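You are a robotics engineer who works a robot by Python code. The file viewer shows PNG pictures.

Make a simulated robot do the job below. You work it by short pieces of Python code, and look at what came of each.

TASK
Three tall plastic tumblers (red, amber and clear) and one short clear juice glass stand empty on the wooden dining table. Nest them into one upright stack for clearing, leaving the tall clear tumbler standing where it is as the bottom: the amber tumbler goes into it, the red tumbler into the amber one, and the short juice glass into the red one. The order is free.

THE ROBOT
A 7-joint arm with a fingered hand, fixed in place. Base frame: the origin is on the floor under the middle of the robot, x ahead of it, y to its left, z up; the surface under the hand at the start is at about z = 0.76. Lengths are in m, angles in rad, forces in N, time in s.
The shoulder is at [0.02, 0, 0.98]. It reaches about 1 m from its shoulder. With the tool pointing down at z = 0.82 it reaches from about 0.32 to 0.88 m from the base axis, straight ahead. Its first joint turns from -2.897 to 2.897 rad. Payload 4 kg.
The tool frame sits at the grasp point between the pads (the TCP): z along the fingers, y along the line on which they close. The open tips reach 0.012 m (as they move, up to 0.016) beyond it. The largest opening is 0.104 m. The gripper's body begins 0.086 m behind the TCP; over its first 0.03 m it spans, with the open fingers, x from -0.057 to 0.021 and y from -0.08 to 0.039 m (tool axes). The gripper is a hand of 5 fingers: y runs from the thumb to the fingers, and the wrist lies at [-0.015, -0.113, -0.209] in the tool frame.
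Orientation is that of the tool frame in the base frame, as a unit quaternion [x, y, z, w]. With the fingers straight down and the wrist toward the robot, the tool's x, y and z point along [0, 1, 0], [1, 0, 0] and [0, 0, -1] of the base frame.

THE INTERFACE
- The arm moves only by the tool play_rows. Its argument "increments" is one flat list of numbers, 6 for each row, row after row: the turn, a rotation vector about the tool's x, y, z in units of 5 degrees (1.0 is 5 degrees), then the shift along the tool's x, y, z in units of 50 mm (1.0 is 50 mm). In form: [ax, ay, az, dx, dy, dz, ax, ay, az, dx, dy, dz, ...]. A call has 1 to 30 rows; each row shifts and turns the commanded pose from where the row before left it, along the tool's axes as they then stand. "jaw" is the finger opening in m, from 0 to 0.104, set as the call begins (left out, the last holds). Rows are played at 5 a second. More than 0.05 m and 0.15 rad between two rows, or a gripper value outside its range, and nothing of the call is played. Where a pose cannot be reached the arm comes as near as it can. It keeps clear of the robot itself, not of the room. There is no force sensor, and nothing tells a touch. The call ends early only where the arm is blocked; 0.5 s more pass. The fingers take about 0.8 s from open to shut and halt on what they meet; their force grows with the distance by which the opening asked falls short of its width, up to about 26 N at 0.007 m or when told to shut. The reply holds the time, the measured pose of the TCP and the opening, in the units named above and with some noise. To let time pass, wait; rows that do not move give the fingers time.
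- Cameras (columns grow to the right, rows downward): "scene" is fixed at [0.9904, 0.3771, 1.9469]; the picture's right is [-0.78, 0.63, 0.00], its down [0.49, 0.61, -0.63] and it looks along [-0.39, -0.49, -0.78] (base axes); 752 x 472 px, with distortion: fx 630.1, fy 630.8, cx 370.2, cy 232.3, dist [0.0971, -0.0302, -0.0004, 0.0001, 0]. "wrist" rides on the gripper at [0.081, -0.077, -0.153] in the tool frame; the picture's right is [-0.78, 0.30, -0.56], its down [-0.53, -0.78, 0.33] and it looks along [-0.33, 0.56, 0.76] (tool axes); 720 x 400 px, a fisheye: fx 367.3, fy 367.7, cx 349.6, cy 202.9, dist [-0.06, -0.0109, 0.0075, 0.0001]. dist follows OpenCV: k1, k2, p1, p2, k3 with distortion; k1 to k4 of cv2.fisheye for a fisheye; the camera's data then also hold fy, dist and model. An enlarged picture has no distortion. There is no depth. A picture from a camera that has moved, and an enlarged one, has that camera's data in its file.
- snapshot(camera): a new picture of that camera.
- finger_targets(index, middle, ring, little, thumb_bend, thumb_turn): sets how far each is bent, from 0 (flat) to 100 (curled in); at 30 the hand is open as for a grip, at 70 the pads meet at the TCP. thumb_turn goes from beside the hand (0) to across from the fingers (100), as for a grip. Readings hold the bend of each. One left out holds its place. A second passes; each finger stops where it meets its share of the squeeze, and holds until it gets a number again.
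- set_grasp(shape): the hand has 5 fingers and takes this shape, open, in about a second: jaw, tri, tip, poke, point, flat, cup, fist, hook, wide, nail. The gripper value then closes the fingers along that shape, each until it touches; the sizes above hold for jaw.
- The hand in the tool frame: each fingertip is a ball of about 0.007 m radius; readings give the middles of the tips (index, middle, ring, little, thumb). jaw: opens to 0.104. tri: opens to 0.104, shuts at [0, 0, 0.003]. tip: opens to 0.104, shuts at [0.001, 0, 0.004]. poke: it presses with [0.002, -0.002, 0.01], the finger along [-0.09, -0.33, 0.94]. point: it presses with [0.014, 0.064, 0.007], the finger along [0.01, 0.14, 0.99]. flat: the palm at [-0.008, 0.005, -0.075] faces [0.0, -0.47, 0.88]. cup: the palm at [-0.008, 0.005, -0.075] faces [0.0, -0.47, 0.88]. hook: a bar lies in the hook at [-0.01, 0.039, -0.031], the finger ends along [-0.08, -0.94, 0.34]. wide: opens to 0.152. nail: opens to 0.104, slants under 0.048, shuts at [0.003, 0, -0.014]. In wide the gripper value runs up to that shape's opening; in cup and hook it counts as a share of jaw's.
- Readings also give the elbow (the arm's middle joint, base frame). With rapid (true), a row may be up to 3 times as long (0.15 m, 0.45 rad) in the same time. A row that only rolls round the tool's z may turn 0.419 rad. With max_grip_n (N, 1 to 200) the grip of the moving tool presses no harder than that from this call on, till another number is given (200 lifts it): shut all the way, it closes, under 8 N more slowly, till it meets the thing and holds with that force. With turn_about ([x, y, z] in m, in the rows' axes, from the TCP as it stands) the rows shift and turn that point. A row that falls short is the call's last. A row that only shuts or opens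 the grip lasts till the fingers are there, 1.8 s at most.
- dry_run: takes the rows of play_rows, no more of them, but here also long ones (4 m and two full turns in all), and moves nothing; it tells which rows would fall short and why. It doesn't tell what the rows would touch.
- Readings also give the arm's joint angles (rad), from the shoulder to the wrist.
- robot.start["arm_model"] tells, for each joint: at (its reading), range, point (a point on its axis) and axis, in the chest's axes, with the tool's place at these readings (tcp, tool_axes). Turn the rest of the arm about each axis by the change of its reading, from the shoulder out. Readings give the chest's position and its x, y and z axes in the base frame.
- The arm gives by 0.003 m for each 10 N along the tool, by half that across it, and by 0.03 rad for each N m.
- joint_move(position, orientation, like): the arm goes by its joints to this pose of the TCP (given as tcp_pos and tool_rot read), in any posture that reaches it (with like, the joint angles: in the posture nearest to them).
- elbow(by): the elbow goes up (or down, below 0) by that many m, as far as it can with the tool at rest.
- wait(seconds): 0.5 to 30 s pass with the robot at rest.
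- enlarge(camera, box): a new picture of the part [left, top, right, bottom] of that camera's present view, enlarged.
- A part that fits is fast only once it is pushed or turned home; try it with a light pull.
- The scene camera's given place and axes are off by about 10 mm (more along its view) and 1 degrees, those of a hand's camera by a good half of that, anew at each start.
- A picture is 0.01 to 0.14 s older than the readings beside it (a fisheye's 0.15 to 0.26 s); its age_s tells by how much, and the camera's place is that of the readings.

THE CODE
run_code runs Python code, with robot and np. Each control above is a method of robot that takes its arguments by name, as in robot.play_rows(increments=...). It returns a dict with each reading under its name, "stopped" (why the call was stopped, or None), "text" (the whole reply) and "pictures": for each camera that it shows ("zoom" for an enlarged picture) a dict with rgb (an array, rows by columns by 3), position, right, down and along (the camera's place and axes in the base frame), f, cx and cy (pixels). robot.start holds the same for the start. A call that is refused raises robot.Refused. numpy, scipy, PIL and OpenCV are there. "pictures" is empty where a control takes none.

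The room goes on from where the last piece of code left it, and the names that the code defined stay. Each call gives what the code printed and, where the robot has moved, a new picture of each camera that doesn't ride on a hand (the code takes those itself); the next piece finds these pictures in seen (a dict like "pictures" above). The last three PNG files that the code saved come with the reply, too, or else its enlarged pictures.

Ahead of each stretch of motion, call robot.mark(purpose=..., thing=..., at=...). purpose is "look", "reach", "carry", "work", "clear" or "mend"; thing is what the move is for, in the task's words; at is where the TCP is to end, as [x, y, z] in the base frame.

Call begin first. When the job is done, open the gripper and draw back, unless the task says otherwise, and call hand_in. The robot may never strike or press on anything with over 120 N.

Request:
begin()

```text
The code runs in /workdir/runs/start0.
time_s: 0.0
tcp_pos: [0.4514, 0.1369, 1.1737]
tool_rot: [0.707, 0.707, 0.0, -0.001]
grip_width: 0.1034
shape: jaw
bend: [30.0, 30.0, 30.0, 30.0, 30.0, 97.0]
fingertips: [[0.0067, 0.0582, 0.002], [-0.0111, 0.0588, 0.0038], [-0.0277, 0.0586, -0.0002], [-0.0433, 0.0564, -0.0193], [-0.0001, -0.058, 0.0025]]
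joint angles: [1.052, -0.321, 1.089, 1.607, 0.253, 1.037, 0.054]
elbow: [-0.0359, 0.1022, 1.3436]
chest position: [0.0002, 0.001, 0.9807]
chest axes: [[1.0, 0.0, 0.0], [0.0, 1.0, 0.0], [0.0, 0.0, 1.0]]
at 0 s; pictures: scene
```

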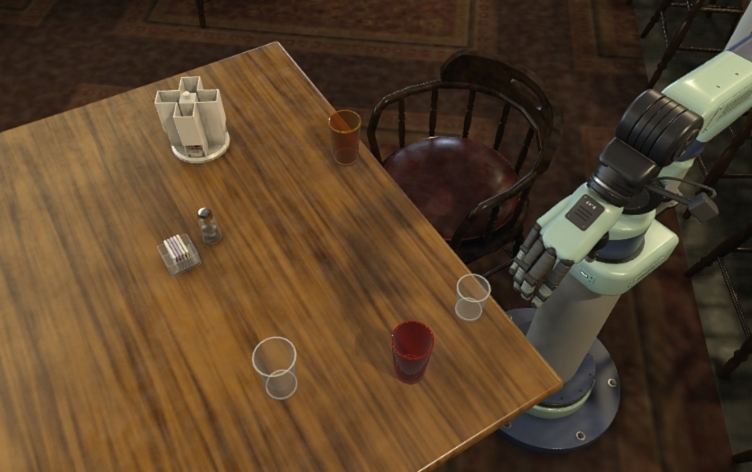

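```python
import json
print(robot.start.keys())
print(robot.start['arm_model'])
print(robot.start['text'])
p=robot.start['pictures']['scene']
print({k:v for k,v in p.items() if k!='rgb'})
from PIL import Image
w=robot.snapshot(camera='wrist')
print(w['text'])
pw=w['pictures']['wrist']
print({k:v for k,v in pw.items() if k!='rgb'})
Image.fromarray(pw['rgb']).save('w0.png')
```

```text
dict_keys(['stopped', 'text', 'time_s', 'tcp_pos', 'tool_rot', 'grip_width', 'shape', 'bend', 'fingertips', 'joint angles', 'elbow', 'chest position', 'chest axes', 'pictures', 'arm_model'])
{'at': [1.05261, -0.32149, 1.08874, 1.60815, 0.2529, 1.0369, 0.05376], 'range': [[-2.86234, 2.86234], [-1.46608, 2.05949], [-2.56563, 2.56563], [0.03491, 2.6529], [-2.86234, 2.86234], [-2.00713, 2.00713], [-3.00197, 3.00197]], 'point': [[0.02, 0.0, -0.19], [0.02, 0.0, 0.0], [0.0022, 0.0313, 0.1082], [-0.0395, 0.1043, 0.3605], [0.0813, 0.1099, 0.374], [0.3378, 0.1219, 0.4027], [0.3799, 0.1219, 0.3468]], 'axis': [[0.0, 0.0, -1.0], [0.8687, 0.4953, 0.0], [-0.1565, 0.2745, 0.9488], [-0.0135, 0.9599, -0.2799], [0.9927, 0.0464, 0.111], [-0.043, 0.9985, -0.0324], [0.6019, 0.0, -0.7986]], 'slides': [False, False, False, False, False, False, False], 'tcp': [0.4513, 0.1369, 0.1935], 'tool_axes': [[-0.0001, 1.0, -0.0001], [1.0, 0.0001, 0.0001], [0.0001, -0.0001, -1.0]]}
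time_s: 0.0
tcp_pos: [0.4514, 0.1369, 1.1737]
tool_rot: [0.707, 0.707, 0.0, -0.001]
grip_width: 0.1034
shape: jaw
bend: [30.0, 30.0, 30.0, 30.0, 30.0, 97.0]
fingertips: [[0.0067, 0.0582, 0.002], [-0.0111, 0.0588, 0.0038], [-0.0277, 0.0586, -0.0002], [-0.0433, 0.0564, -0.0193], [-0.0001, -0.058, 0.0025]]
joint angles: [1.052, -0.321, 1.089, 1.607, 0.253, 1.037, 0.054]
elbow: [-0.0359, 0.1022, 1.3436]
chest position: [0.0002, 0.001, 0.9807]
chest axes: [[1.0, 0.0, 0.0], [0.0, 1.0, 0.0], [0.0, 0.0, 1.0]]
{'position': array([0.9904, 0.3771, 1.9469]), 'right': array([-0.7805,  0.6251,  0.    ]), 'down': array([ 0.4859,  0.6067, -0.6291]), 'along': array([-0.3932, -0.491 , -0.7773]), 'f': 630.1, 'cx': 370.2, 'cy': 232.3, 'fy': 630.8, 'dist': array([ 0.0971, -0.0302, -0.0004,  0.0001,  0.    ]), 'model': 'radial', 'age_s': 0.032}
taken
{'position': array([0.3758, 0.2184, 1.3256]), 'right': array([ 0.2958, -0.7762,  0.5567]), 'down': array([-0.7769, -0.5346, -0.3327]), 'along': array([ 0.5558, -0.3341, -0.7613]), 'f': 367.3, 'cx': 349.6, 'cy': 202.9, 'fy': 367.7, 'dist': array([-0.06  , -0.0109,  0.0075,  0.0001]), 'model': 'fisheye', 'age_s': 0.21}
at 0 s; pictures: w0.png
```

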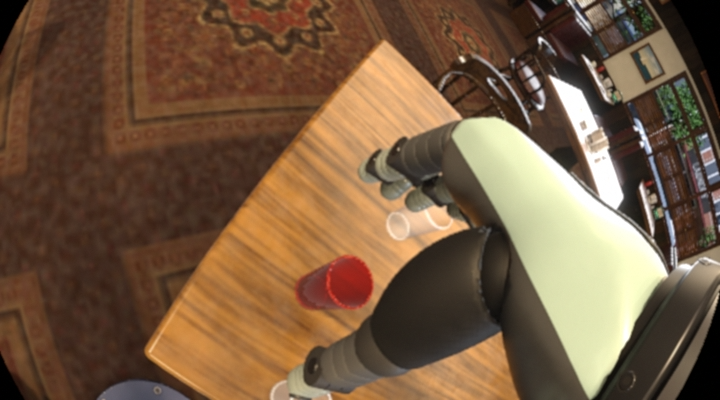

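```python
Z={}
boxes={'amber':[305,98,385,178],'red':[372,312,452,392],'clear':[235,328,315,408],'juice':[433,257,513,337]}
for k,b in boxes.items():
    r=robot.enlarge(camera='scene',box=b)
    Z[k]=r['pictures']['zoom']
    print(k,Z[k]['rgb'].shape,{a:v for a,v in Z[k].items() if a!='rgb'})
    Image.fromarray(Z[k]['rgb']).save(f'z_{k}.png')
import os
print(os.getcwd())
```

```text
amber (472, 752, 3) {'position': array([0.9904, 0.3771, 1.9469]), 'right': array([-0.7805,  0.6251,  0.    ]), 'down': array([ 0.4859,  0.6067, -0.6291]), 'along': array([-0.3932, -0.491 , -0.7773]), 'f': 3743.9, 'cx': 525.3, 'cy': 793.2, 'age_s': 0.032}
red (472, 752, 3) {'position': array([0.9904, 0.3771, 1.9469]), 'right': array([-0.7805,  0.6251,  0.    ]), 'down': array([ 0.4859,  0.6067, -0.6291]), 'along': array([-0.3932, -0.491 , -0.7773]), 'f': 3747.7, 'cx': 128.2, 'cy': -472.2, 'age_s': 0.032}
clear (472, 752, 3) {'position': array([0.9904, 0.3771, 1.9469]), 'right': array([-0.7805,  0.6251,  0.    ]), 'down': array([ 0.4859,  0.6067, -0.6291]), 'along': array([-0.3932, -0.491 , -0.7773]), 'f': 3751.5, 'cx': 938.9, 'cy': -565.7, 'age_s': 0.032}
juice (472, 752, 3) {'position': array([0.9904, 0.3771, 1.9469]), 'right': array([-0.7805,  0.6251,  0.    ]), 'down': array([ 0.4859,  0.6067, -0.6291]), 'along': array([-0.3932, -0.491 , -0.7773]), 'f': 3728.8, 'cx': -229.7, 'cy': -145.6, 'age_s': 0.032}
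/workdir/runs/start0
at 0 s; pictures: z_red.png, z_clear.png, z_juice.png
```

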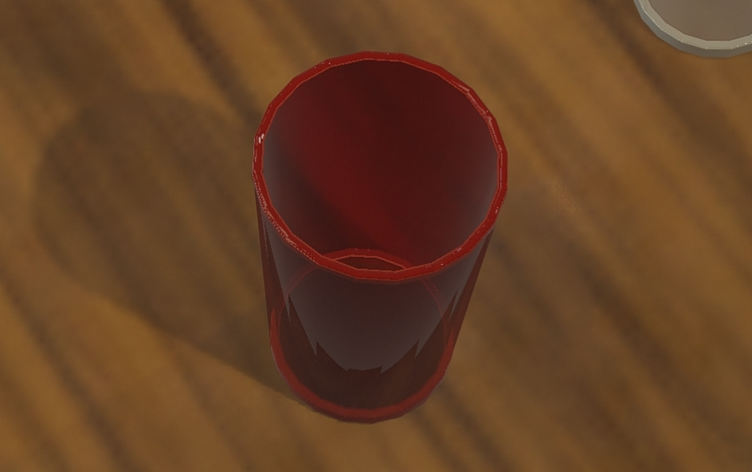

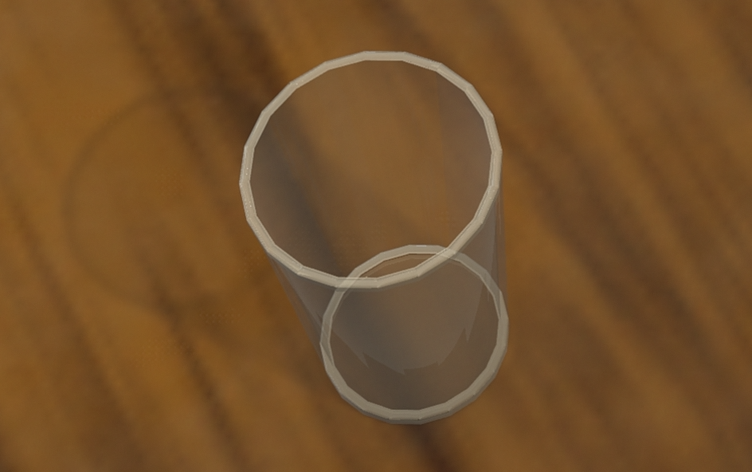

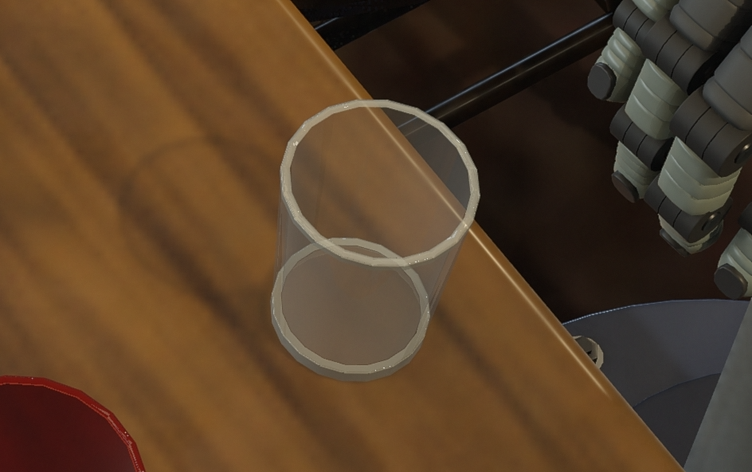

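View /workdir/runs/start0/z_amber.png

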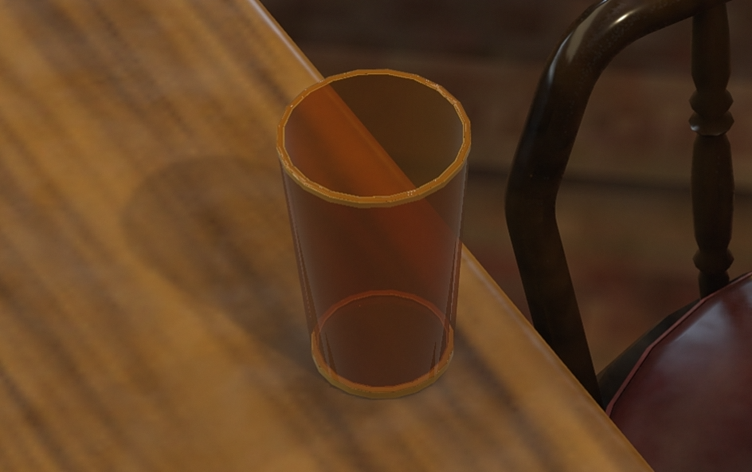

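```python
import cv2
from scipy.optimize import least_squares
from scipy.spatial.transform import Rotation as Rot
def proj(c,P):
    P=np.atleast_2d(P)-c['position']
    X=np.stack([P@c['right'],P@c['down'],P@c['along']],1)
    m=c.get('model')
    if m is None:
        return np.stack([c['cx']+c['f']*X[:,0]/X[:,2],c['cy']+c['f']*X[:,1]/X[:,2]],1)
    K=np.array([[c['f'],0,c['cx']],[0,c['fy'],c['cy']],[0,0,1.]])
    if m=='radial':
        return cv2.projectPoints(X,np.zeros(3),np.zeros(3),K,c['dist'])[0][:,0]
    r=np.hypot(X[:,0],X[:,1]); th=np.arctan2(r,X[:,2]); k=c['dist']
    td=th*(1+k[0]*th**2+k[1]*th**4+k[2]*th**6+k[3]*th**8)
    return np.stack([c['cx']+c['f']*td*X[:,0]/r,c['cy']+c['fy']*td*X[:,1]/r],1)
def ray(c,uv):
    u,v=uv; m=c.get('model')
    if m is None: d=np.array([(u-c['cx'])/c['f'],(v-c['cy'])/c['f'],1])
    else:
        K=np.array([[c['f'],0,c['cx']],[0,c['fy'],c['cy']],[0,0,1.]])
        if m=='radial':
            q=cv2.undistortPoints(np.array([[[u,v]]],float),K,c['dist'])[0,0]; d=np.array([q[0],q[1],1])
        else:
            a=np.array([(u-c['cx'])/c['f'],(v-c['cy'])/c['fy']]); td=np.linalg.norm(a); k=c['dist']; th=td
            for i in range(30): th=td/(1+k[0]*th**2+k[1]*th**4+k[2]*th**6+k[3]*th**8)
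            d=np.array([*(a/td*np.sin(th)),np.cos(th)])
    D=d[0]*c['right']+d[1]*c['down']+d[2]*c['along']
    return D/np.linalg.norm(D)
def hit(c,uv,z):
    D=ray(c,uv); return c['position']+D*(z-c['position'][2])/D[2]
def circ(x,y,z,r,n=720):
    t=np.linspace(0,2*np.pi,n); return np.stack([x+r*np.cos(t),y+r*np.sin(t),z+0*t],1)
def ext(c,x,y,z,r):
    q=proj(c,circ(x,y,z,r)); return np.array([q[:,0].min(),q[:,0].max(),q[:,1].min(),q[:,1].max()])
obs={'red':([253,508,51,281],[270,453,None,422]),'clear':([240,502,51,289],[321,509,None,424]),
'juice':([280,480,99,267],[271,430,None,381]),'amber':([276,471,69,207],[311,454,None,399])}
G={}
for k,(a,b) in obs.items():
    c=Z[k]; p0=hit(c,((b[0]+b[1])/2,b[3]-70),0.76)
    def f(p):
        e=ext(c,p[0],p[1],0.76+p[2],p[3])-a
        g=ext(c,p[0],p[1],0.76,p[4])
        return np.r_[e,g[0]-b[0],g[1]-b[1],g[3]-b[3]]
    s=least_squares(f,[p0[0],p0[1],0.13,0.04,0.03],x_scale=0.001,diff_step=1e-4)
    G[k]=s.x; print(k,s.x.round(4),s.fun.round(1))
for uv in [(277,42),(563,385),(420,471),(0,132)]: print(hit(p,uv,0.76))
```

```text
red [ 0.5524 -0.0401  0.1212  0.0413  0.0317] [-1.5  0.8  1.3 -1.3  0.4  0.3  0.1]
clear [ 0.7767 -0.1758  0.1209  0.0414  0.0318] [ 0.3  1.9  0.6 -1.1 -0.9 -1.4  0.6]
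juice [ 0.3585 -0.0663  0.0868  0.0354  0.0295] [-0.5  0.7  0.7 -0.7 -0.1 -0.1 -0. ]
amber [ 0.2788 -0.6146  0.1245  0.0422  0.0323] [-1.7  2.   2.8 -2.7 -0.1 -0.2  0. ]
[ 0.13678577 -1.16024228  0.76      ]
[0.33432873 0.17573153 0.76      ]
[0.67081061 0.12427825 0.76      ]
[ 0.95028947 -1.26477397  0.76      ]
at 0 s; pictures: none, as the robot has not moved
```

```python
def zoom(cam,box,name=None):
    r=robot.enlarge(camera=cam,box=[int(b) for b in box]); z=r['pictures']['zoom']
    if name: Image.fromarray(z['rgb']).save(name)
    return z
def pose(r): return np.array(r['tcp_pos']),Rot.from_quat(r['tool_rot']).as_matrix()
st=robot.start
T0=pose(st)
zh=zoom('scene',[490,225,600,315])
im=zh['rgb'].copy()
tips=T0[0]+np.array(st['fingertips'])@T0[1].T
for q in proj(zh,tips): cv2.circle(im,tuple(int(v) for v in q),4,(255,0,0),-1)
Image.fromarray(im).save('a.png')
zw=zoom('wrist',[270,190,470,330],'b.png')
print({a:v for a,v in zw.items() if a!='rgb'})
im=cv2.resize(pw['rgb'],None,fx=2,fy=2,interpolation=cv2.INTER_CUBIC)
def draw(im,c,P,col,s=1):
    q=proj(c,P)*s+(s-1)/2
    cv2.polylines(im,[np.round(q*16).astype(np.int32)],False,col,1,cv2.LINE_AA,4)
for k,g in G.items():
    draw(im,pw,circ(g[0],g[1],0.76+g[2],g[3]),(0,255,0),2);draw(im,pw,circ(g[0],g[1],0.76,g[4]),(0,255,255),2)
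for q in proj(pw,tips): cv2.circle(im,tuple(int(v*2) for v in q),4,(255,0,0),-1)
Image.fromarray(im).save('c.png')
```

```text
{'position': array([0.3758, 0.2184, 1.3256]), 'right': array([ 0.2958, -0.7762,  0.5567]), 'down': array([-0.7769, -0.5346, -0.3327]), 'along': array([ 0.5558, -0.3341, -0.7613]), 'f': 1213.5, 'cx': 281.8, 'cy': 151.1, 'age_s': 0.21}
at 0 s; pictures: a.png, b.png, c.png
```

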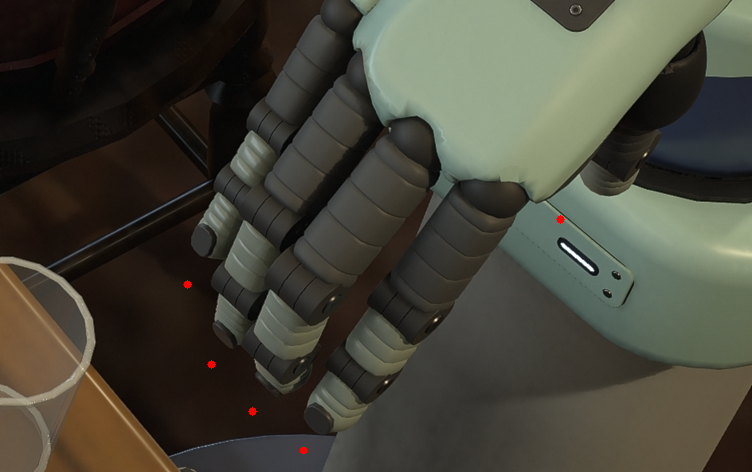

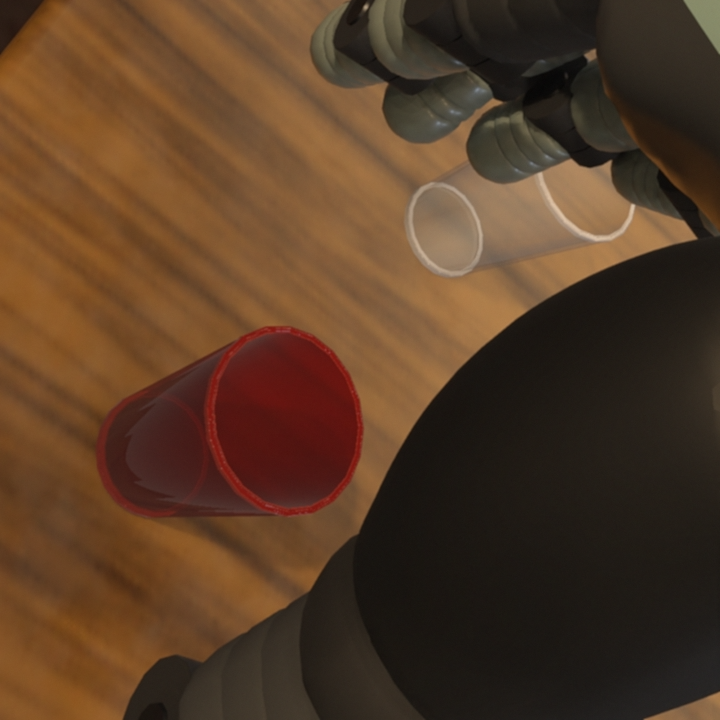

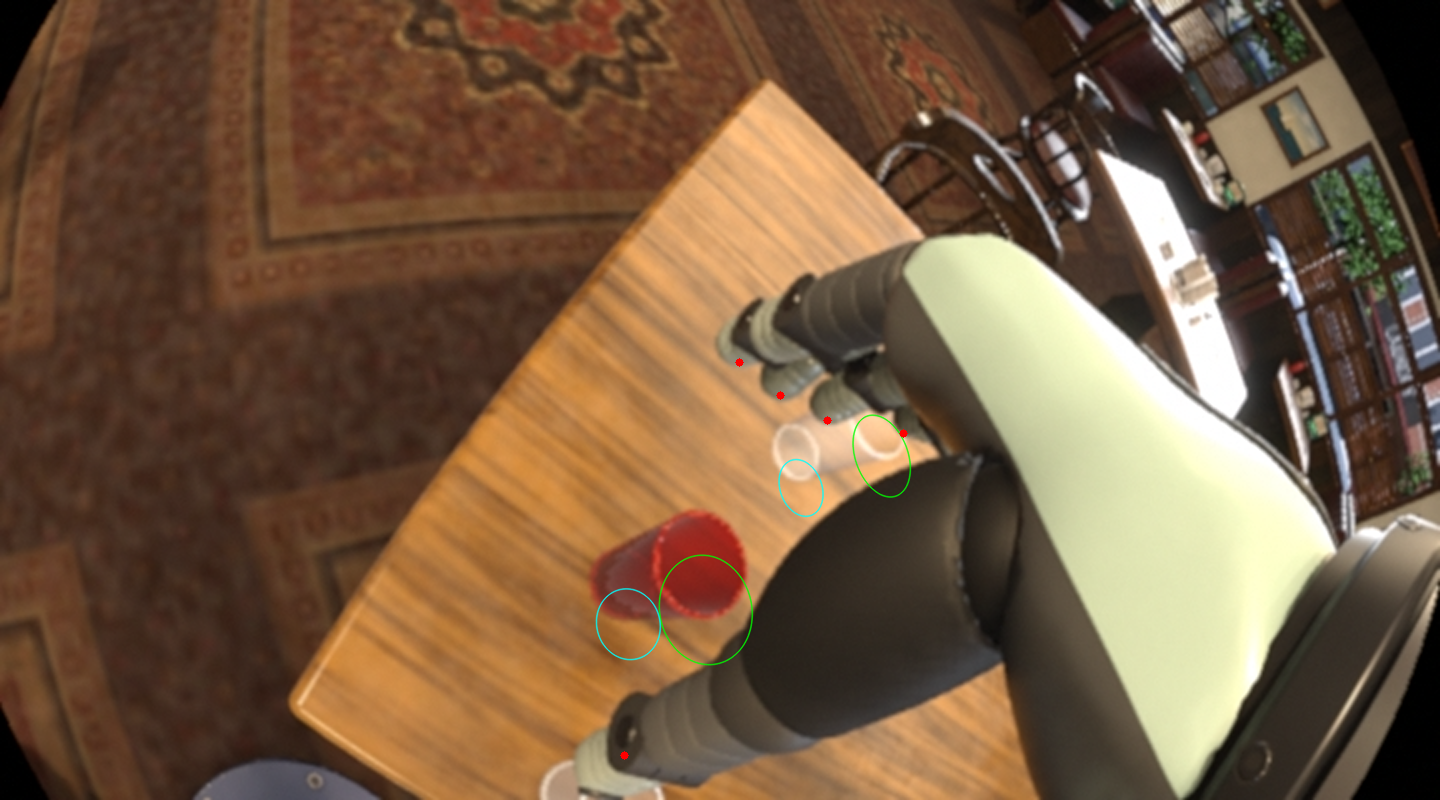

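```python
zc_s=zoom('scene',[520,355,600,415],'a.png')
zc_w=zoom('wrist',[125,320,205,398],'b.png')
zt_w=zoom('wrist',[255,340,345,399],'c.png')
# tiles for texture matching
ST=[zoom('scene',[x,y,x+251,y+157]) for x in (0,170,340) for y in (30,125,220,314)]
WT0=[zoom('wrist',b) for b in ([140,220,320,399],[220,120,400,300],[300,30,480,210])]
print([t['rgb'].shape for t in WT0])
```

```text
[(720, 720, 3), (720, 720, 3), (720, 720, 3)]
at 0 s; pictures: a.png, b.png, c.png
```

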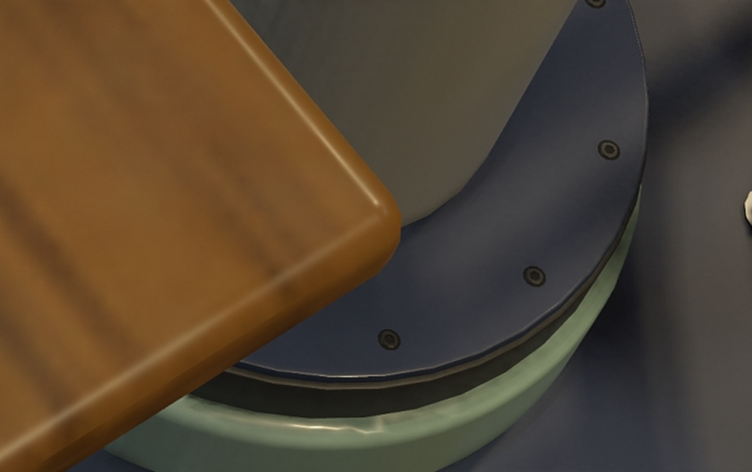

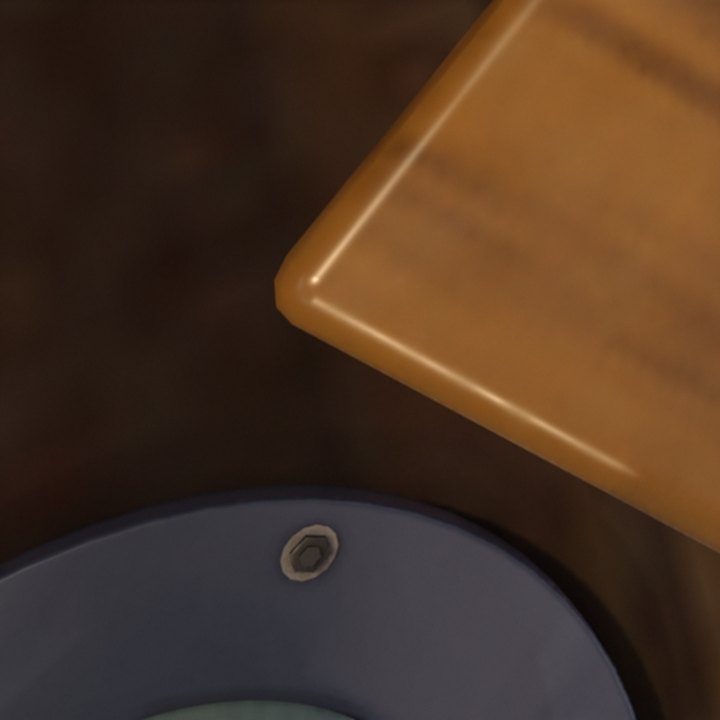

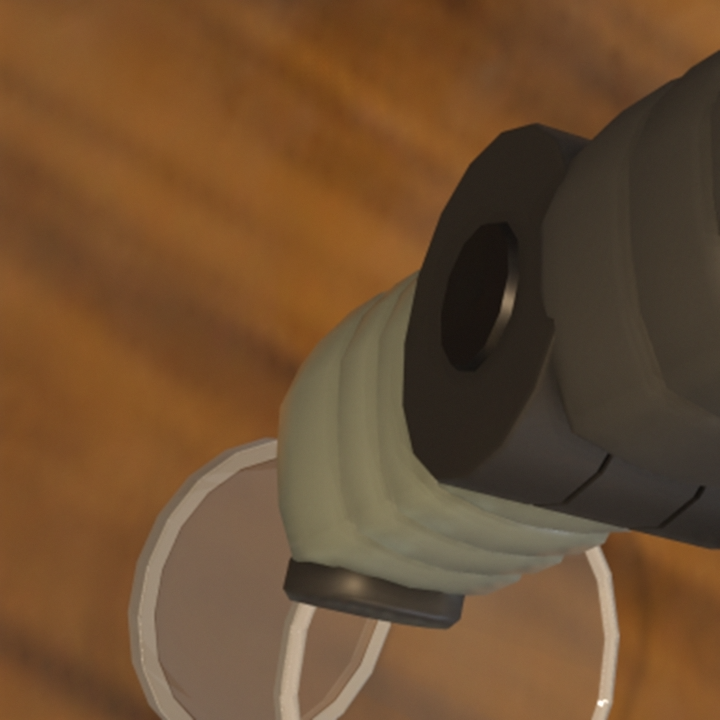

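```python
def corr(c,d):
    R=np.stack([c['right'],c['down'],c['along']],1)
    U,_,V=np.linalg.svd(R); R=U@V
    R2=R@Rot.from_rotvec(d[:3]).as_matrix()
    o=dict(c); o['position']=c['position']+R@d[3:6]; o['right'],o['down'],o['along']=R2.T
    return o
class BA:
    def __init__(s): s.names={}; s.x=np.zeros(0); s.x0=np.zeros(0); s.sig=np.zeros(0); s.terms={}
    def par(s,n,v,sig):
        v=np.atleast_1d(np.array(v,float)); sig=np.broadcast_to(sig,v.shape)
        if n in s.names:
            i=s.names[n]; s.x[i]=v; s.x0[i]=v; s.sig[i]=sig; return
        s.names[n]=slice(len(s.x),len(s.x)+len(v)); s.x=np.r_[s.x,v]; s.x0=np.r_[s.x0,v]; s.sig=np.r_[s.sig,sig]
    def get(s,x=None):
        x=s.x if x is None else x
        return {n:x[i] for n,i in s.names.items()}
    def res(s,x):
        P=s.get(x); return np.concatenate([(x-s.x0)/s.sig]+[np.ravel(t(P)) for t in s.terms.values()])
    def solve(s,show=True):
        r=least_squares(s.res,s.x,x_scale=1e-3,loss='soft_l1',f_scale=2,max_nfev=60); s.x=r.x
        C=np.linalg.inv(r.jac.T@r.jac); sd=np.sqrt(np.diag(C)); P=s.get()
        if show:
            for n,i in s.names.items(): print(n,P[n].round(4),'+-',sd[i].round(4))
            print({n:round(float(np.sqrt(np.mean(np.ravel(t(P))**2))),2) for n,t in s.terms.items()})
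        return P
def cam(P,c,tag):
    if tag=='s': return corr(c,P['s'])
    return corr(c,P['w']+P[tag])
def dims(P,k): return P['jd'] if k=='juice' else P['td']
def cir(P,k,part,n=360):
    h,rt,rb=dims(P,k); x,y=P[k]; z=P['z'][0]
    return circ(x,y,z+h,rt,n) if part=='rim' else circ(x,y,z,rb,n)
def t_ext(c,tag,k,part,o,sig):
    m=[i for i in range(4) if o[i] is not None]; ov=np.array([o[i] for i in m])
    def f(P):
        q=proj(cam(P,c,tag),cir(P,k,part)); e=np.array([q[:,0].min(),q[:,0].max(),q[:,1].min(),q[:,1].max()])
        return (e[m]-ov)/sig
    return f
def t_pt(c,tag,X,uv,sig):
    return lambda P:(proj(cam(P,c,tag),X(P) if callable(X) else X)-np.array(uv))/sig
B=BA()
B.par('s',np.zeros(6),[.012,.012,.012,.007,.007,.012]); B.par('w',np.zeros(6),[.007,.007,.007,.004,.004,.006]); B.par('w0',np.zeros(6),[.0015]*3+[.0005]*3)
B.par('z',0.76,0.012); B.par('td',[.121,.0414,.0318],.02); B.par('jd',[.087,.0354,.0295],.02)
for k in G: B.par(k,G[k][:2],0.2)
for k,(a,b) in obs.items():
    B.terms['s_rim_'+k]=t_ext(Z[k],'s',k,'rim',a,1.5); B.terms['s_base_'+k]=t_ext(Z[k],'s',k,'base',b,1.5)
B.terms['w0_red_rim']=t_ext(zw,'w0','red','rim',[205,364,325,516],1.5)
B.terms['w0_red_base']=t_ext(zw,'w0','red','base',[96,None,None,517],2)
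B.terms['w0_clear_base']=t_ext(zw,'w0','clear','base',[404,None,181,277],2)
B.terms['w0_clear_rim']=t_ext(zw,'w0','clear','rim',[None,636,None,242],2)
B.terms['w0_j_base']=t_ext(zt_w,'w0','juice','base',[128,None,None,None],3)
B.terms['w0_j_rim']=t_ext(zt_w,'w0','juice','rim',[275,620,None,None],3)
B.par('c1',[.34,.17],.2)
c1=lambda P:np.r_[P['c1'],P['z'][0]-0.001]
B.terms['c1s']=t_pt(zc_s,'s',c1,(380,212),5); B.terms['c1w']=t_pt(zc_w,'w0',c1,(310,291),5)
B.terms['tips_s']=t_pt(zh,'s',tips,[(332,405),(282,366),(240,320),(217,232),(605,170)],9)
B.terms['tips_w']=t_pt(zw,'w0',tips[:4],[(345,52),(420,108),(503,146),(642,178)],8)
B.terms['thumb_w']=t_pt(zt_w,'w0',tips[4],(410,465),25)
P=B.solve()
```

```text
s [-0.0208 -0.0059 -0.0061 -0.0011 -0.003   0.0114] +- [0.0036 0.0039 0.0047 0.0037 0.0037 0.0087]
w [-0.015  -0.0031 -0.0042  0.0019  0.001   0.0118] +- [0.005  0.0038 0.0048 0.0011 0.0013 0.002 ]
w0 [-0.0005 -0.0001 -0.0002  0.      0.      0.0001] +- [0.0015 0.0015 0.0015 0.0005 0.0005 0.0005]
z [0.7626] +- [0.005]
td [0.1226 0.0404 0.0312] +- [0.0015 0.0004 0.0004]
jd [0.0865 0.0346 0.0289] +- [0.0015 0.0004 0.0005]
red [ 0.5745 -0.0261] +- [0.0018 0.0022]
clear [ 0.7952 -0.1576] +- [0.0038 0.0036]
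juice [ 0.3856 -0.0525] +- [0.0019 0.0026]
amber [ 0.3174 -0.5822] +- [0.0048 0.0077]
c1 [0.3565 0.1762] +- [0.0021 0.0018]
{'s_rim_red': 0.49, 's_base_red': 0.18, 's_rim_clear': 0.14, 's_base_clear': 0.21, 's_rim_juice': 0.38, 's_base_juice': 0.38, 's_rim_amber': 1.04, 's_base_amber': 0.14, 'w0_red_rim': 0.49, 'w0_red_base': 0.75, 'w0_clear_base': 0.43, 'w0_clear_rim': 0.75, 'w0_j_base': 0.31, 'w0_j_rim': 0.45, 'c1s': 0.39, 'c1w': 0.36, 'tips_s': 0.38, 'tips_w': 0.38, 'thumb_w': 0.77}
at 0 s; pictures: none, as the robot has not moved
```

```python
from scipy.spatial.transform import Slerp
R_down=np.array([[0,1,0],[1,0,0],[0,0,-1.]]).T
def Ryaw(deg): return Rot.from_euler('z',deg,degrees=True).as_matrix()@R_down
CMD=[np.array([0.4513,0.1369,1.1738]),R_down.copy()]
def rows_for(poses,start=None):
    p,R=start or CMD; out=[]
    for q,Q in poses:
        out+=list(Rot.from_matrix(R.T@Q).as_rotvec()/np.radians(5))+list(R.T@(q-p)/0.05); p,R=q,Q
    return [float(v) for v in out]
def path(wps,R1=None,vmax=0.04,blend=0.04,start=None,rot=(0.0,1.0),acc=0.012,vend=None):
    p0,R0=start or CMD; R1=R0 if R1 is None else R1
    W=[p0]+[np.array(w,float) for w in wps]; pts=[W[0]]
    for i in range(1,len(W)-1):
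        a,b=W[i-1]-W[i],W[i+1]-W[i]; la,lb=np.linalg.norm(a),np.linalg.norm(b)
        bl=blend[i-1] if np.ndim(blend) else blend
        A=W[i]+a/la*min(bl,la*(1 if i==1 else .5)); C=W[i]+b/lb*min(bl,lb*(1 if i==len(W)-2 else .5))
        for t in np.linspace(0,1,20): pts.append((1-t)**2*A+2*t*(1-t)*W[i]+t*t*C)
    pts.append(W[-1]); pts=np.array(pts)
    s=np.r_[0,np.cumsum(np.linalg.norm(np.diff(pts,axis=0),axis=1)+1e-12)]; L=s[-1]
    ss=np.linspace(0,L,2000); v=np.minimum(vmax,np.sqrt(2*acc*np.minimum(ss,L-ss))+1e-3)
    t=np.r_[0,np.cumsum(np.diff(ss)/((v[1:]+v[:-1])/2))]; n=max(1,int(np.ceil(t[-1])))
    sk=np.interp(np.linspace(0,t[-1],n+1)[1:],t,ss)
    sl=Slerp([0,1],Rot.from_matrix([R0,R1])); out=[]
    for a in sk:
        u=np.clip((a/L-rot[0])/(rot[1]-rot[0]),0,1); u=u*u*(3-2*u)
        out.append((np.array([np.interp(a,s,pts[:,j]) for j in range(3)]),sl(u).as_matrix()))
    return out
LAST=st
def play(poses,extra=0,**kw):
    global LAST
    inc=rows_for(poses)+[0.]*6*extra
    r=robot.play_rows(increments=inc,**kw); LAST=r
    if poses: CMD[0],CMD[1]=poses[-1][0].copy(),poses[-1][1].copy()
    p,R=pose(r)
    print('rows',len(inc)//6,'stopped',r['stopped'],'tcp',p,'err',(p-CMD[0]).round(4),'rot err',Rot.from_matrix(R@CMD[1].T).as_rotvec().round(4),'grip',r['grip_width'],'t',r['time_s'])
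    return r
ps=path([[0.317,-0.582,0.965]],Ryaw(-55),vmax=0.045)
print(len(ps)); print(robot.dry_run(increments=rows_for(ps))['text'])
key=[(np.array(a),Ryaw(y)) for a,y in [([0.317,-0.582,0.965],-55),([0.317,-0.582,0.87],-55),([0.317,-0.582,1.02],-55),([0.795,-0.158,1.02],-12),([0.795,-0.158,0.91],-12),([0.795,-0.158,1.08],-12),([0.575,-0.026,0.87],-5),([0.386,-0.052,0.84],-8)]]
print(robot.dry_run(increments=rows_for(key))['text'])
```

```text
21
every row is in reach
fingertips at the last pose, as now bent (base frame): [[0.355, -0.626, 0.962], [0.342, -0.637, 0.961], [0.328, -0.647, 0.965], [0.315, -0.653, 0.984], [0.283, -0.534, 0.963]]
every row is in reach
fingertips at the last pose, as now bent (base frame): [[0.444, -0.054, 0.837], [0.443, -0.071, 0.836], [0.441, -0.088, 0.84], [0.437, -0.102, 0.859], [0.328, -0.044, 0.838]]
at 0 s; pictures: scene
```

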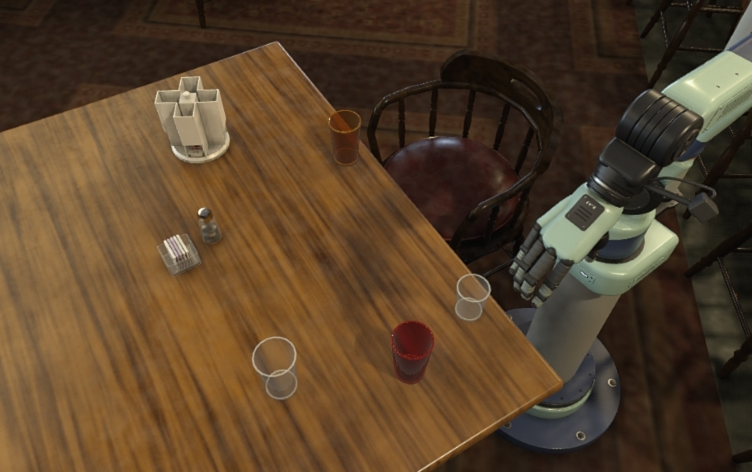

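```python
robot.mark(purpose='reach',thing='amber tumbler',at=[0.317,-0.582,0.87])
r=robot.set_grasp(shape='tri'); print(r['text'])
r=play(path([[0.319,-0.575,1.02],[0.317,-0.582,0.945]],Ryaw(-55),vmax=0.045,blend=0.07,rot=(0,0.92)))
print(r['text'])
R1=r
w1=robot.snapshot(camera='wrist')['pictures']['wrist']
P=B.get(); B.par('w1',np.zeros(6),[.0015]*3+[.0005]*3); P=B.get()
def overlay(c,tag,name,s=2,keys=None,extra=()):
    P=B.get(); cc=cam(P,c,tag); im=cv2.resize(c['rgb'],None,fx=s,fy=s,interpolation=cv2.INTER_CUBIC)
    for k in keys or []:
        draw(im,cc,cir(P,k,'rim'),(0,255,0),s); draw(im,cc,cir(P,k,'base'),(0,255,255),s)
    for e in extra: draw(im,cc,e,(255,0,255),s)
    p_,R_=pose(LAST)
    for q in proj(cc,p_+np.array(LAST['fingertips'])@R_.T): cv2.circle(im,tuple(int(v*s) for v in q),3,(255,0,0),-1)
    Image.fromarray(im).save(name)
overlay(w1,'w1','a.png',keys=['amber'])
```

```text
time_s: 0.9
tcp_pos: [0.4513, 0.1369, 1.1737]
tool_rot: [0.707, 0.707, 0.0, -0.001]
grip_width: 0.1022
shape: tri
bend: [31.0, 30.0, 92.0, 92.0, 30.0, 97.0]
fingertips: [[0.0091, 0.0583, 0.0021], [-0.0087, 0.0584, 0.0043], [-0.025, -0.0073, -0.0507], [-0.0374, -0.0088, -0.0543], [-0.0001, -0.058, 0.0025]]
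joint angles: [1.052, -0.321, 1.089, 1.607, 0.253, 1.037, 0.054]
elbow: [-0.039, 0.1043, 1.3391]
chest position: [0.0002, 0.001, 0.9807]
chest axes: [[1.0, 0.0, 0.0], [0.0, 1.0, 0.0], [0.0, 0.0, 1.0]]
rows 21 stopped None tcp [ 0.318  -0.5813  0.9442] err [ 0.001   0.0007 -0.0008] rot err [ 0.0019  0.0006 -0.0015] grip 0.1022 t 5.6
time_s: 5.6
tcp_pos: [0.318, -0.5813, 0.9442]
tool_rot: [0.954, 0.3, 0.0, -0.001]
grip_width: 0.1022
shape: tri
bend: [31.0, 30.0, 95.0, 96.0, 30.0, 97.0]
fingertips: [[0.0091, 0.0583, 0.0021], [-0.0087, 0.0584, 0.0043], [-0.0248, -0.0072, -0.0548], [-0.0366, -0.0083, -0.0612], [-0.0001, -0.0597, 0.0023]]
joint angles: [1.333, 0.555, 0.265, 1.44, -0.049, 0.527, -0.157]
elbow: [0.066, -0.1963, 1.3007]
joints allow a turn about the tool's z of: [2.269, -1.92]
chest position: [0.0002, 0.001, 0.9807]
chest axes: [[1.0, 0.0, 0.0], [0.0, 1.0, 0.0], [0.0, 0.0, 1.0]]
at 6 s; pictures: scene, a.png
```

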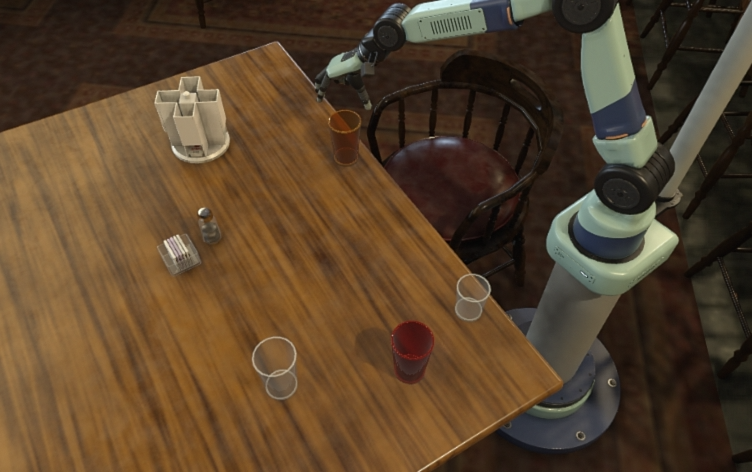

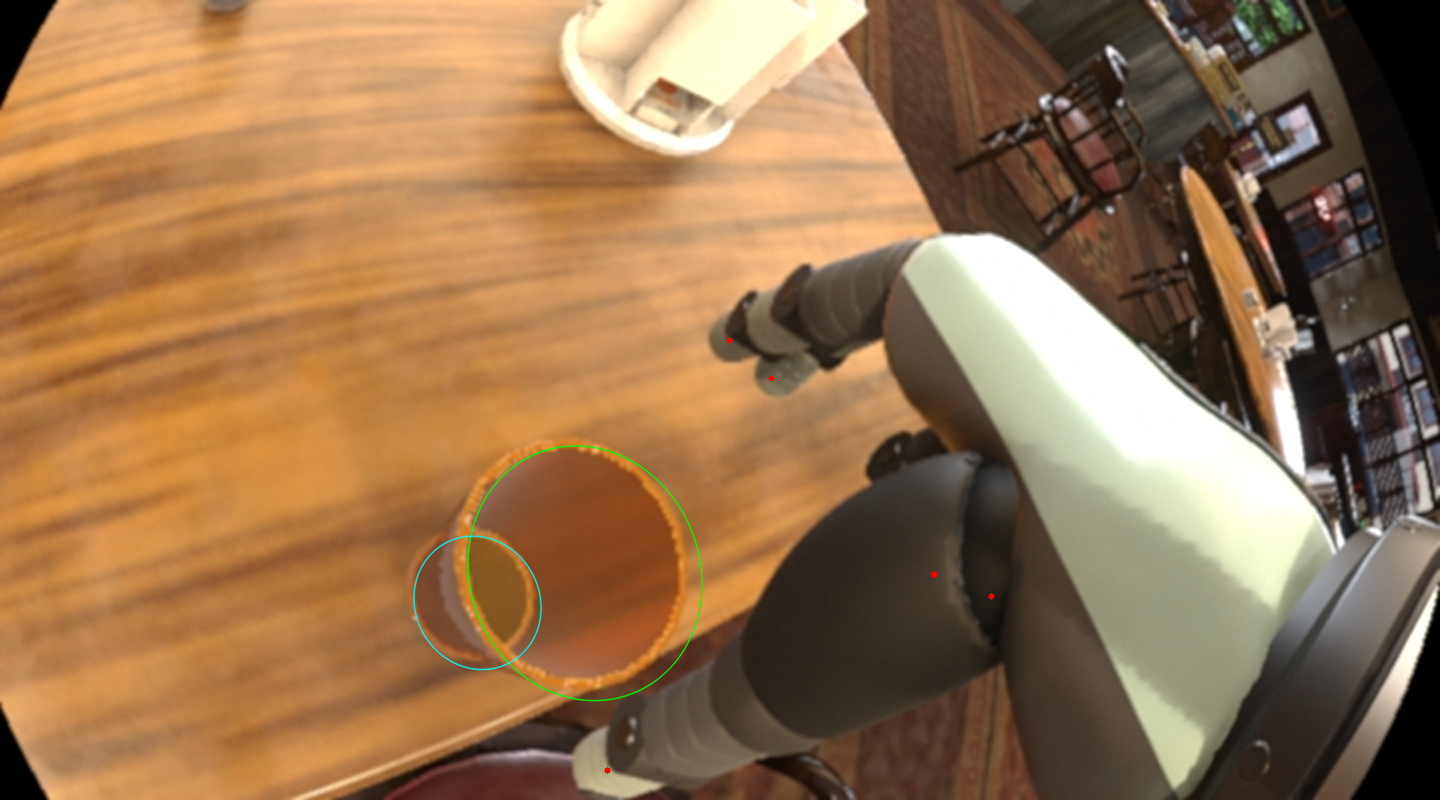

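```python
za_w=zoom('wrist',[195,205,355,355],'a.png')
za_s=zoom('scene',[295,55,395,175],'b.png')
zf_w=zoom('wrist',[340,120,430,210],'c.png')
WT1=[zoom('wrist',b) for b in ([30,20,230,220],[30,190,230,390],[200,60,400,260])]
```

```text
at 6 s; pictures: a.png, b.png, c.png
```

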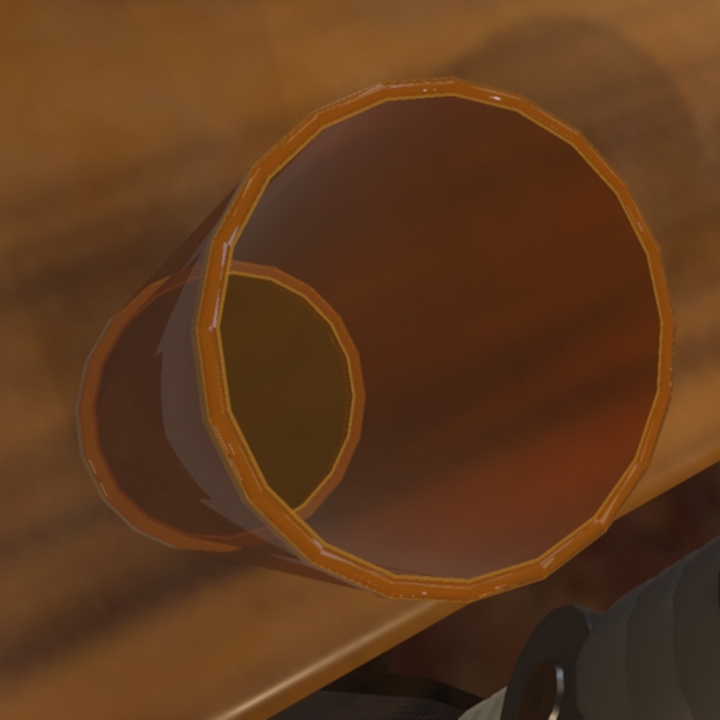

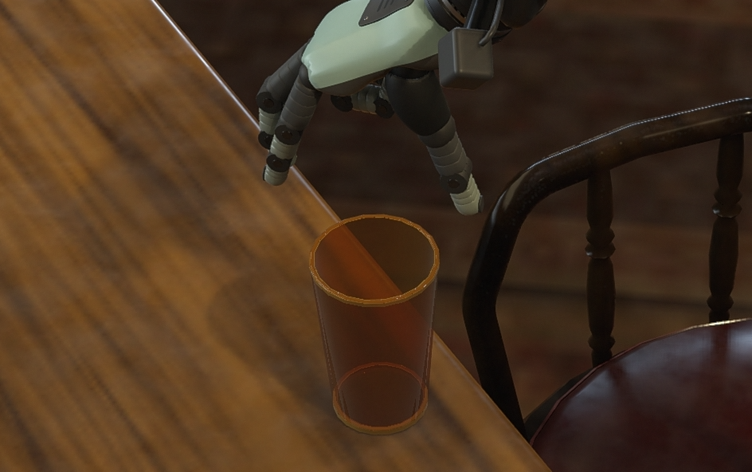

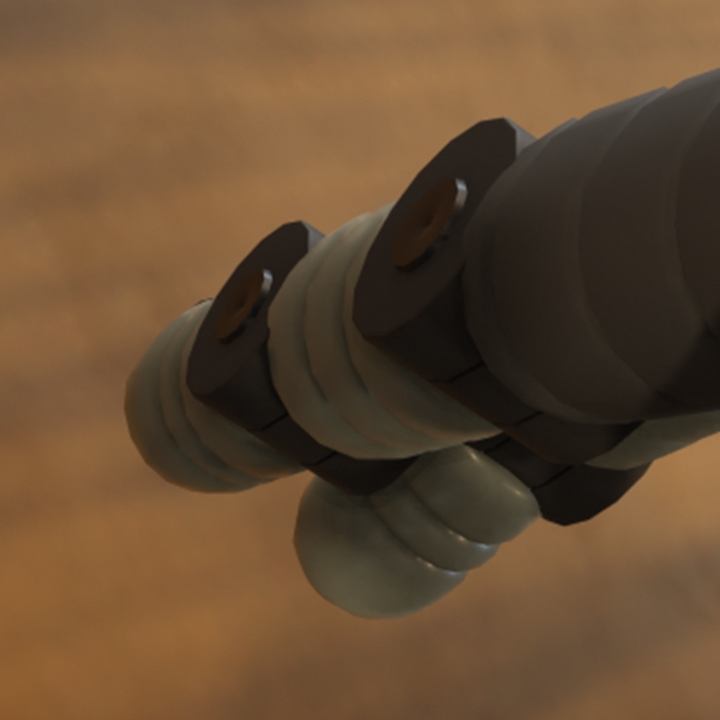

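```python
def tipsof(r):
    p_,R_=pose(r); return p_+np.array(r['fingertips'])@R_.T
t1=tipsof(R1)
B.terms['w1_a_rim']=t_ext(za_w,'w1','amber','rim',[194,675,77,602],2.5)
B.terms['w1_a_base']=t_ext(za_w,'w1','amber','base',[76,None,None,551],2.5)
B.terms['tips_s1']=t_pt(za_s,'s',t1[[0,4]],[(276,173),(467,201)],3)
B.terms['tips_w1']=t_pt(zf_w,'w1',t1[:2],[(210,405),(378,535)],15)
B.terms['s_a_rim1']=t_ext(za_s,'s','amber','rim',[309,440,214,307],1.2)
P=B.solve()
```

```text
s [-0.0256 -0.0076 -0.0096  0.0009 -0.0063  0.0144] +- [0.0025 0.0018 0.002  0.0025 0.0032 0.0031]
w [-0.0155 -0.0088 -0.0063  0.0026  0.0013  0.011 ] +- [0.0029 0.0025 0.003  0.0008 0.0008 0.0015]
w0 [ 0.0001 -0.0001  0.      0.0001 -0.0001  0.0002] +- [0.0014 0.0014 0.0015 0.0005 0.0005 0.0005]
z [0.7592] +- [0.002]
td [0.1232 0.0403 0.0312] +- [0.0009 0.0002 0.0002]
jd [0.0873 0.0346 0.029 ] +- [0.0012 0.0003 0.0004]
red [ 0.5742 -0.0253] +- [0.001  0.0011]
clear [ 0.7954 -0.1559] +- [0.0014 0.0015]
juice [ 0.3858 -0.052 ] +- [0.001  0.0011]
amber [ 0.3211 -0.5797] +- [0.0007 0.0012]
c1 [0.3545 0.1769] +- [0.0015 0.0015]
w1 [-0.0006 -0.0002 -0.0003 -0.      0.0001 -0.0001] +- [0.0015 0.0014 0.0015 0.0005 0.0005 0.0005]
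{'s_rim_red': 0.42, 's_base_red': 0.29, 's_rim_clear': 0.1, 's_base_clear': 0.35, 's_rim_juice': 0.51, 's_base_juice': 0.46, 's_rim_amber': 0.85, 's_base_amber': 0.32, 'w0_red_rim': 0.54, 'w0_red_base': 0.48, 'w0_clear_base': 0.51, 'w0_clear_rim': 0.79, 'w0_j_base': 0.07, 'w0_j_rim': 0.61, 'c1s': 0.59, 'c1w': 0.42, 'tips_s': 0.32, 'tips_w': 0.36, 'thumb_w': 1.08, 'w1_a_rim': 0.43, 'w1_a_base': 0.54, 'tips_s1': 0.43, 'tips_w1': 0.58, 's_a_rim1': 0.89}
at 6 s; pictures: none, as the robot has not moved
```

```python
ga=np.array([*P['amber'],0.8735])
r=play(path([ga-[0.0005,0.0004,-0.0005]],vmax=0.025,acc=0.008))
r=play([],extra=1,jaw=0.0,max_grip_n=12); print(r['text'])
R2=r
B.par('w2',np.zeros(6),[.0015]*3+[.0005]*3)
w2=robot.snapshot(camera='wrist')['pictures']['wrist']
overlay(w2,'w2','a.png',keys=['amber'])
z2s=zoom('scene',[295,75,395,175]); overlay(z2s,'s','b.png',s=1,keys=['amber'])
```

```text
rows 6 stopped None tcp [ 0.3206 -0.5799  0.8736] err [ 0.      0.0002 -0.0004] rot err [ 0.0019  0.0006 -0.0015] grip 0.1022 t 7.3
rows 1 stopped None tcp [ 0.3207 -0.5795  0.8734] err [ 0.0001  0.0006 -0.0006] rot err [ 0.0019  0.0006 -0.0015] grip 0.0731 t 8.9
time_s: 8.9
tcp_pos: [0.3207, -0.5795, 0.8734]
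tool_rot: [0.954, 0.3, 0.0, -0.001]
grip_width: 0.0731
shape: tri
bend: [41.0, 43.0, 96.0, 97.0, 42.0, 99.0]
fingertips: [[0.0086, 0.0441, 0.0043], [-0.0087, 0.0417, 0.0031], [-0.0257, -0.0072, -0.056], [-0.0368, -0.0075, -0.0631], [0.0002, -0.0434, 0.003]]
joint angles: [1.332, 0.642, 0.265, 1.511, -0.096, 0.372, -0.129]
elbow: [0.0738, -0.2205, 1.2868]
joints allow a turn about the tool's z of: [2.443, -2.094]
chest position: [0.0002, 0.001, 0.9807]
chest axes: [[1.0, 0.0, 0.0], [0.0, 1.0, 0.0], [0.0, 0.0, 1.0]]
at 9 s; pictures: scene, a.png, b.png
```

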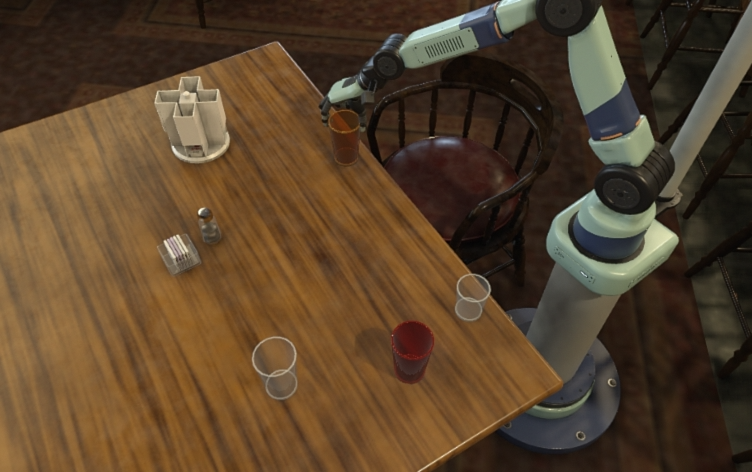

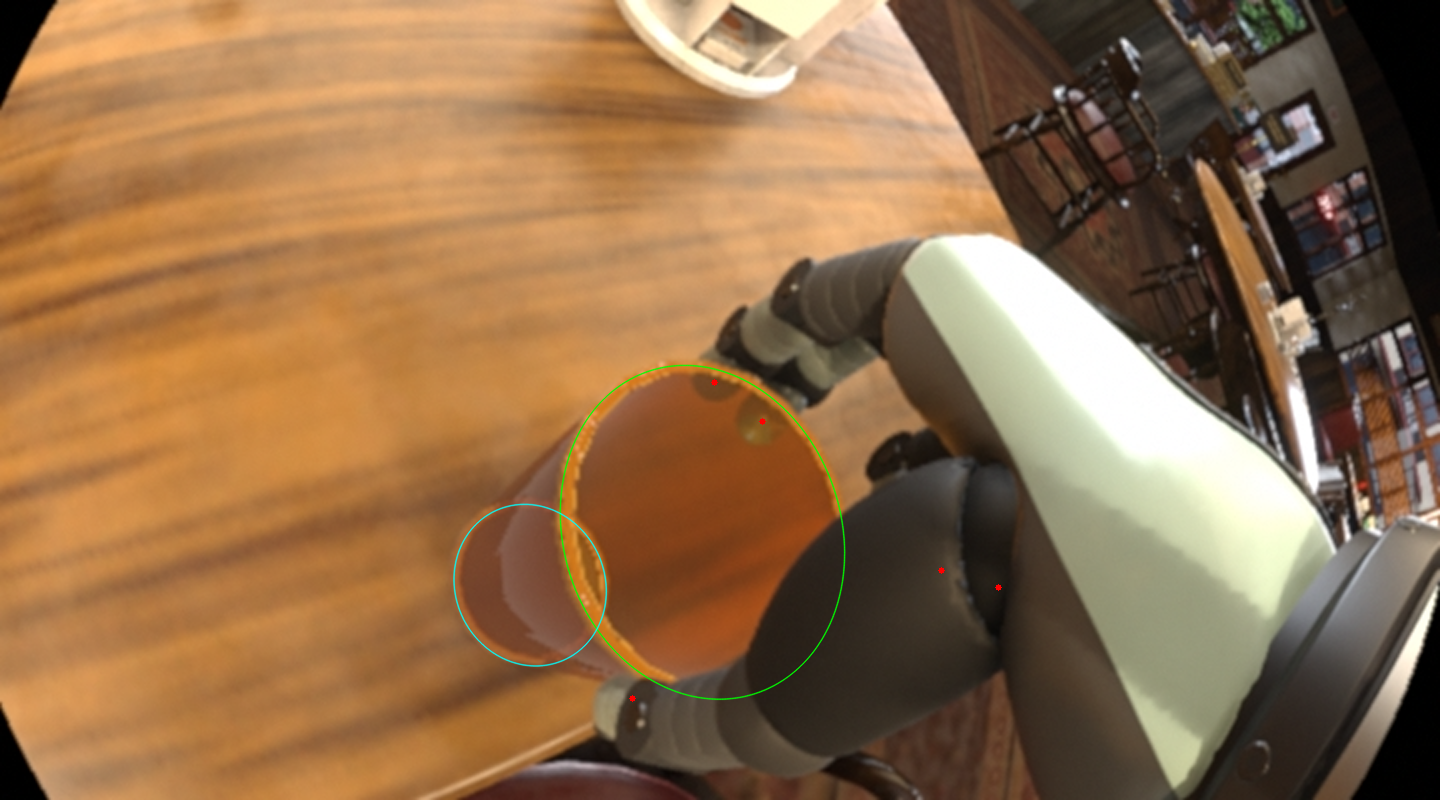

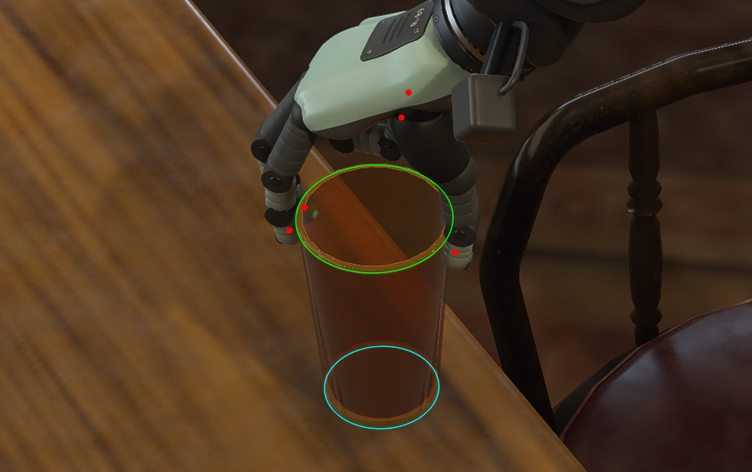

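```python
cx_,cy_=P['clear']
robot.mark(purpose='carry',thing='amber tumbler',at=[cx_,cy_,0.915])
ps=path([[0.3206,-0.580,1.0],[cx_-0.005,cy_-0.004,1.06],[cx_,cy_,1.014]],Ryaw(-15),vmax=0.04,blend=[0.09,0.045],rot=(0.08,0.9),acc=0.008)
print(len(ps))
r=play(ps); print(r['text']); R3=r
B.par('w3',np.zeros(6),[.0015]*3+[.0005]*3)
def held(r,k,off):
    P=B.get(); h,rt,rb=dims(P,k); p_,R_=pose(r)
    return [p_+circ(off[0],off[1],off[2],rt)@R_.T, p_+circ(off[0],off[1],off[2]+h,rb)@R_.T]
z3w=zoom('wrist',[170,180,370,380]); overlay(z3w,'w3','a.png',s=1,keys=['clear'],extra=held(r,'amber',[0,0,-0.009]))
z3s=zoom('scene',[200,250,340,410]); overlay(z3s,'s','b.png',s=2,keys=['clear'],extra=held(r,'amber',[0,0,-0.009]))
Image.fromarray(z3w['rgb']).save('c.png')
```

```text
24
rows 24 stopped None tcp [ 0.7935 -0.154   1.0129] err [-0.0019  0.0019 -0.0011] rot err [0.     0.     0.0024] grip 0.069 t 14.1
time_s: 14.1
tcp_pos: [0.7935, -0.154, 1.0129]
tool_rot: [0.793, 0.61, 0.0, 0.0]
grip_width: 0.069
shape: tri
bend: [42.0, 43.0, 100.0, 100.0, 44.0, 99.0]
fingertips: [[0.0096, 0.0429, 0.0043], [-0.0087, 0.0417, 0.0031], [-0.0251, -0.0049, -0.0652], [-0.037, -0.0057, -0.0692], [0.0003, -0.042, 0.0026]]
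joint angles: [0.332, 0.909, 0.361, 0.668, -0.387, 0.956, 0.18]
elbow: [0.3023, -0.0998, 1.2135]
joints allow a turn about the tool's z of: [0.873, -0.698]
chest position: [0.0002, 0.001, 0.9807]
chest axes: [[1.0, 0.0, 0.0], [0.0, 1.0, 0.0], [0.0, 0.0, 1.0]]
at 14 s; pictures: scene, a.png, b.png, c.png
```

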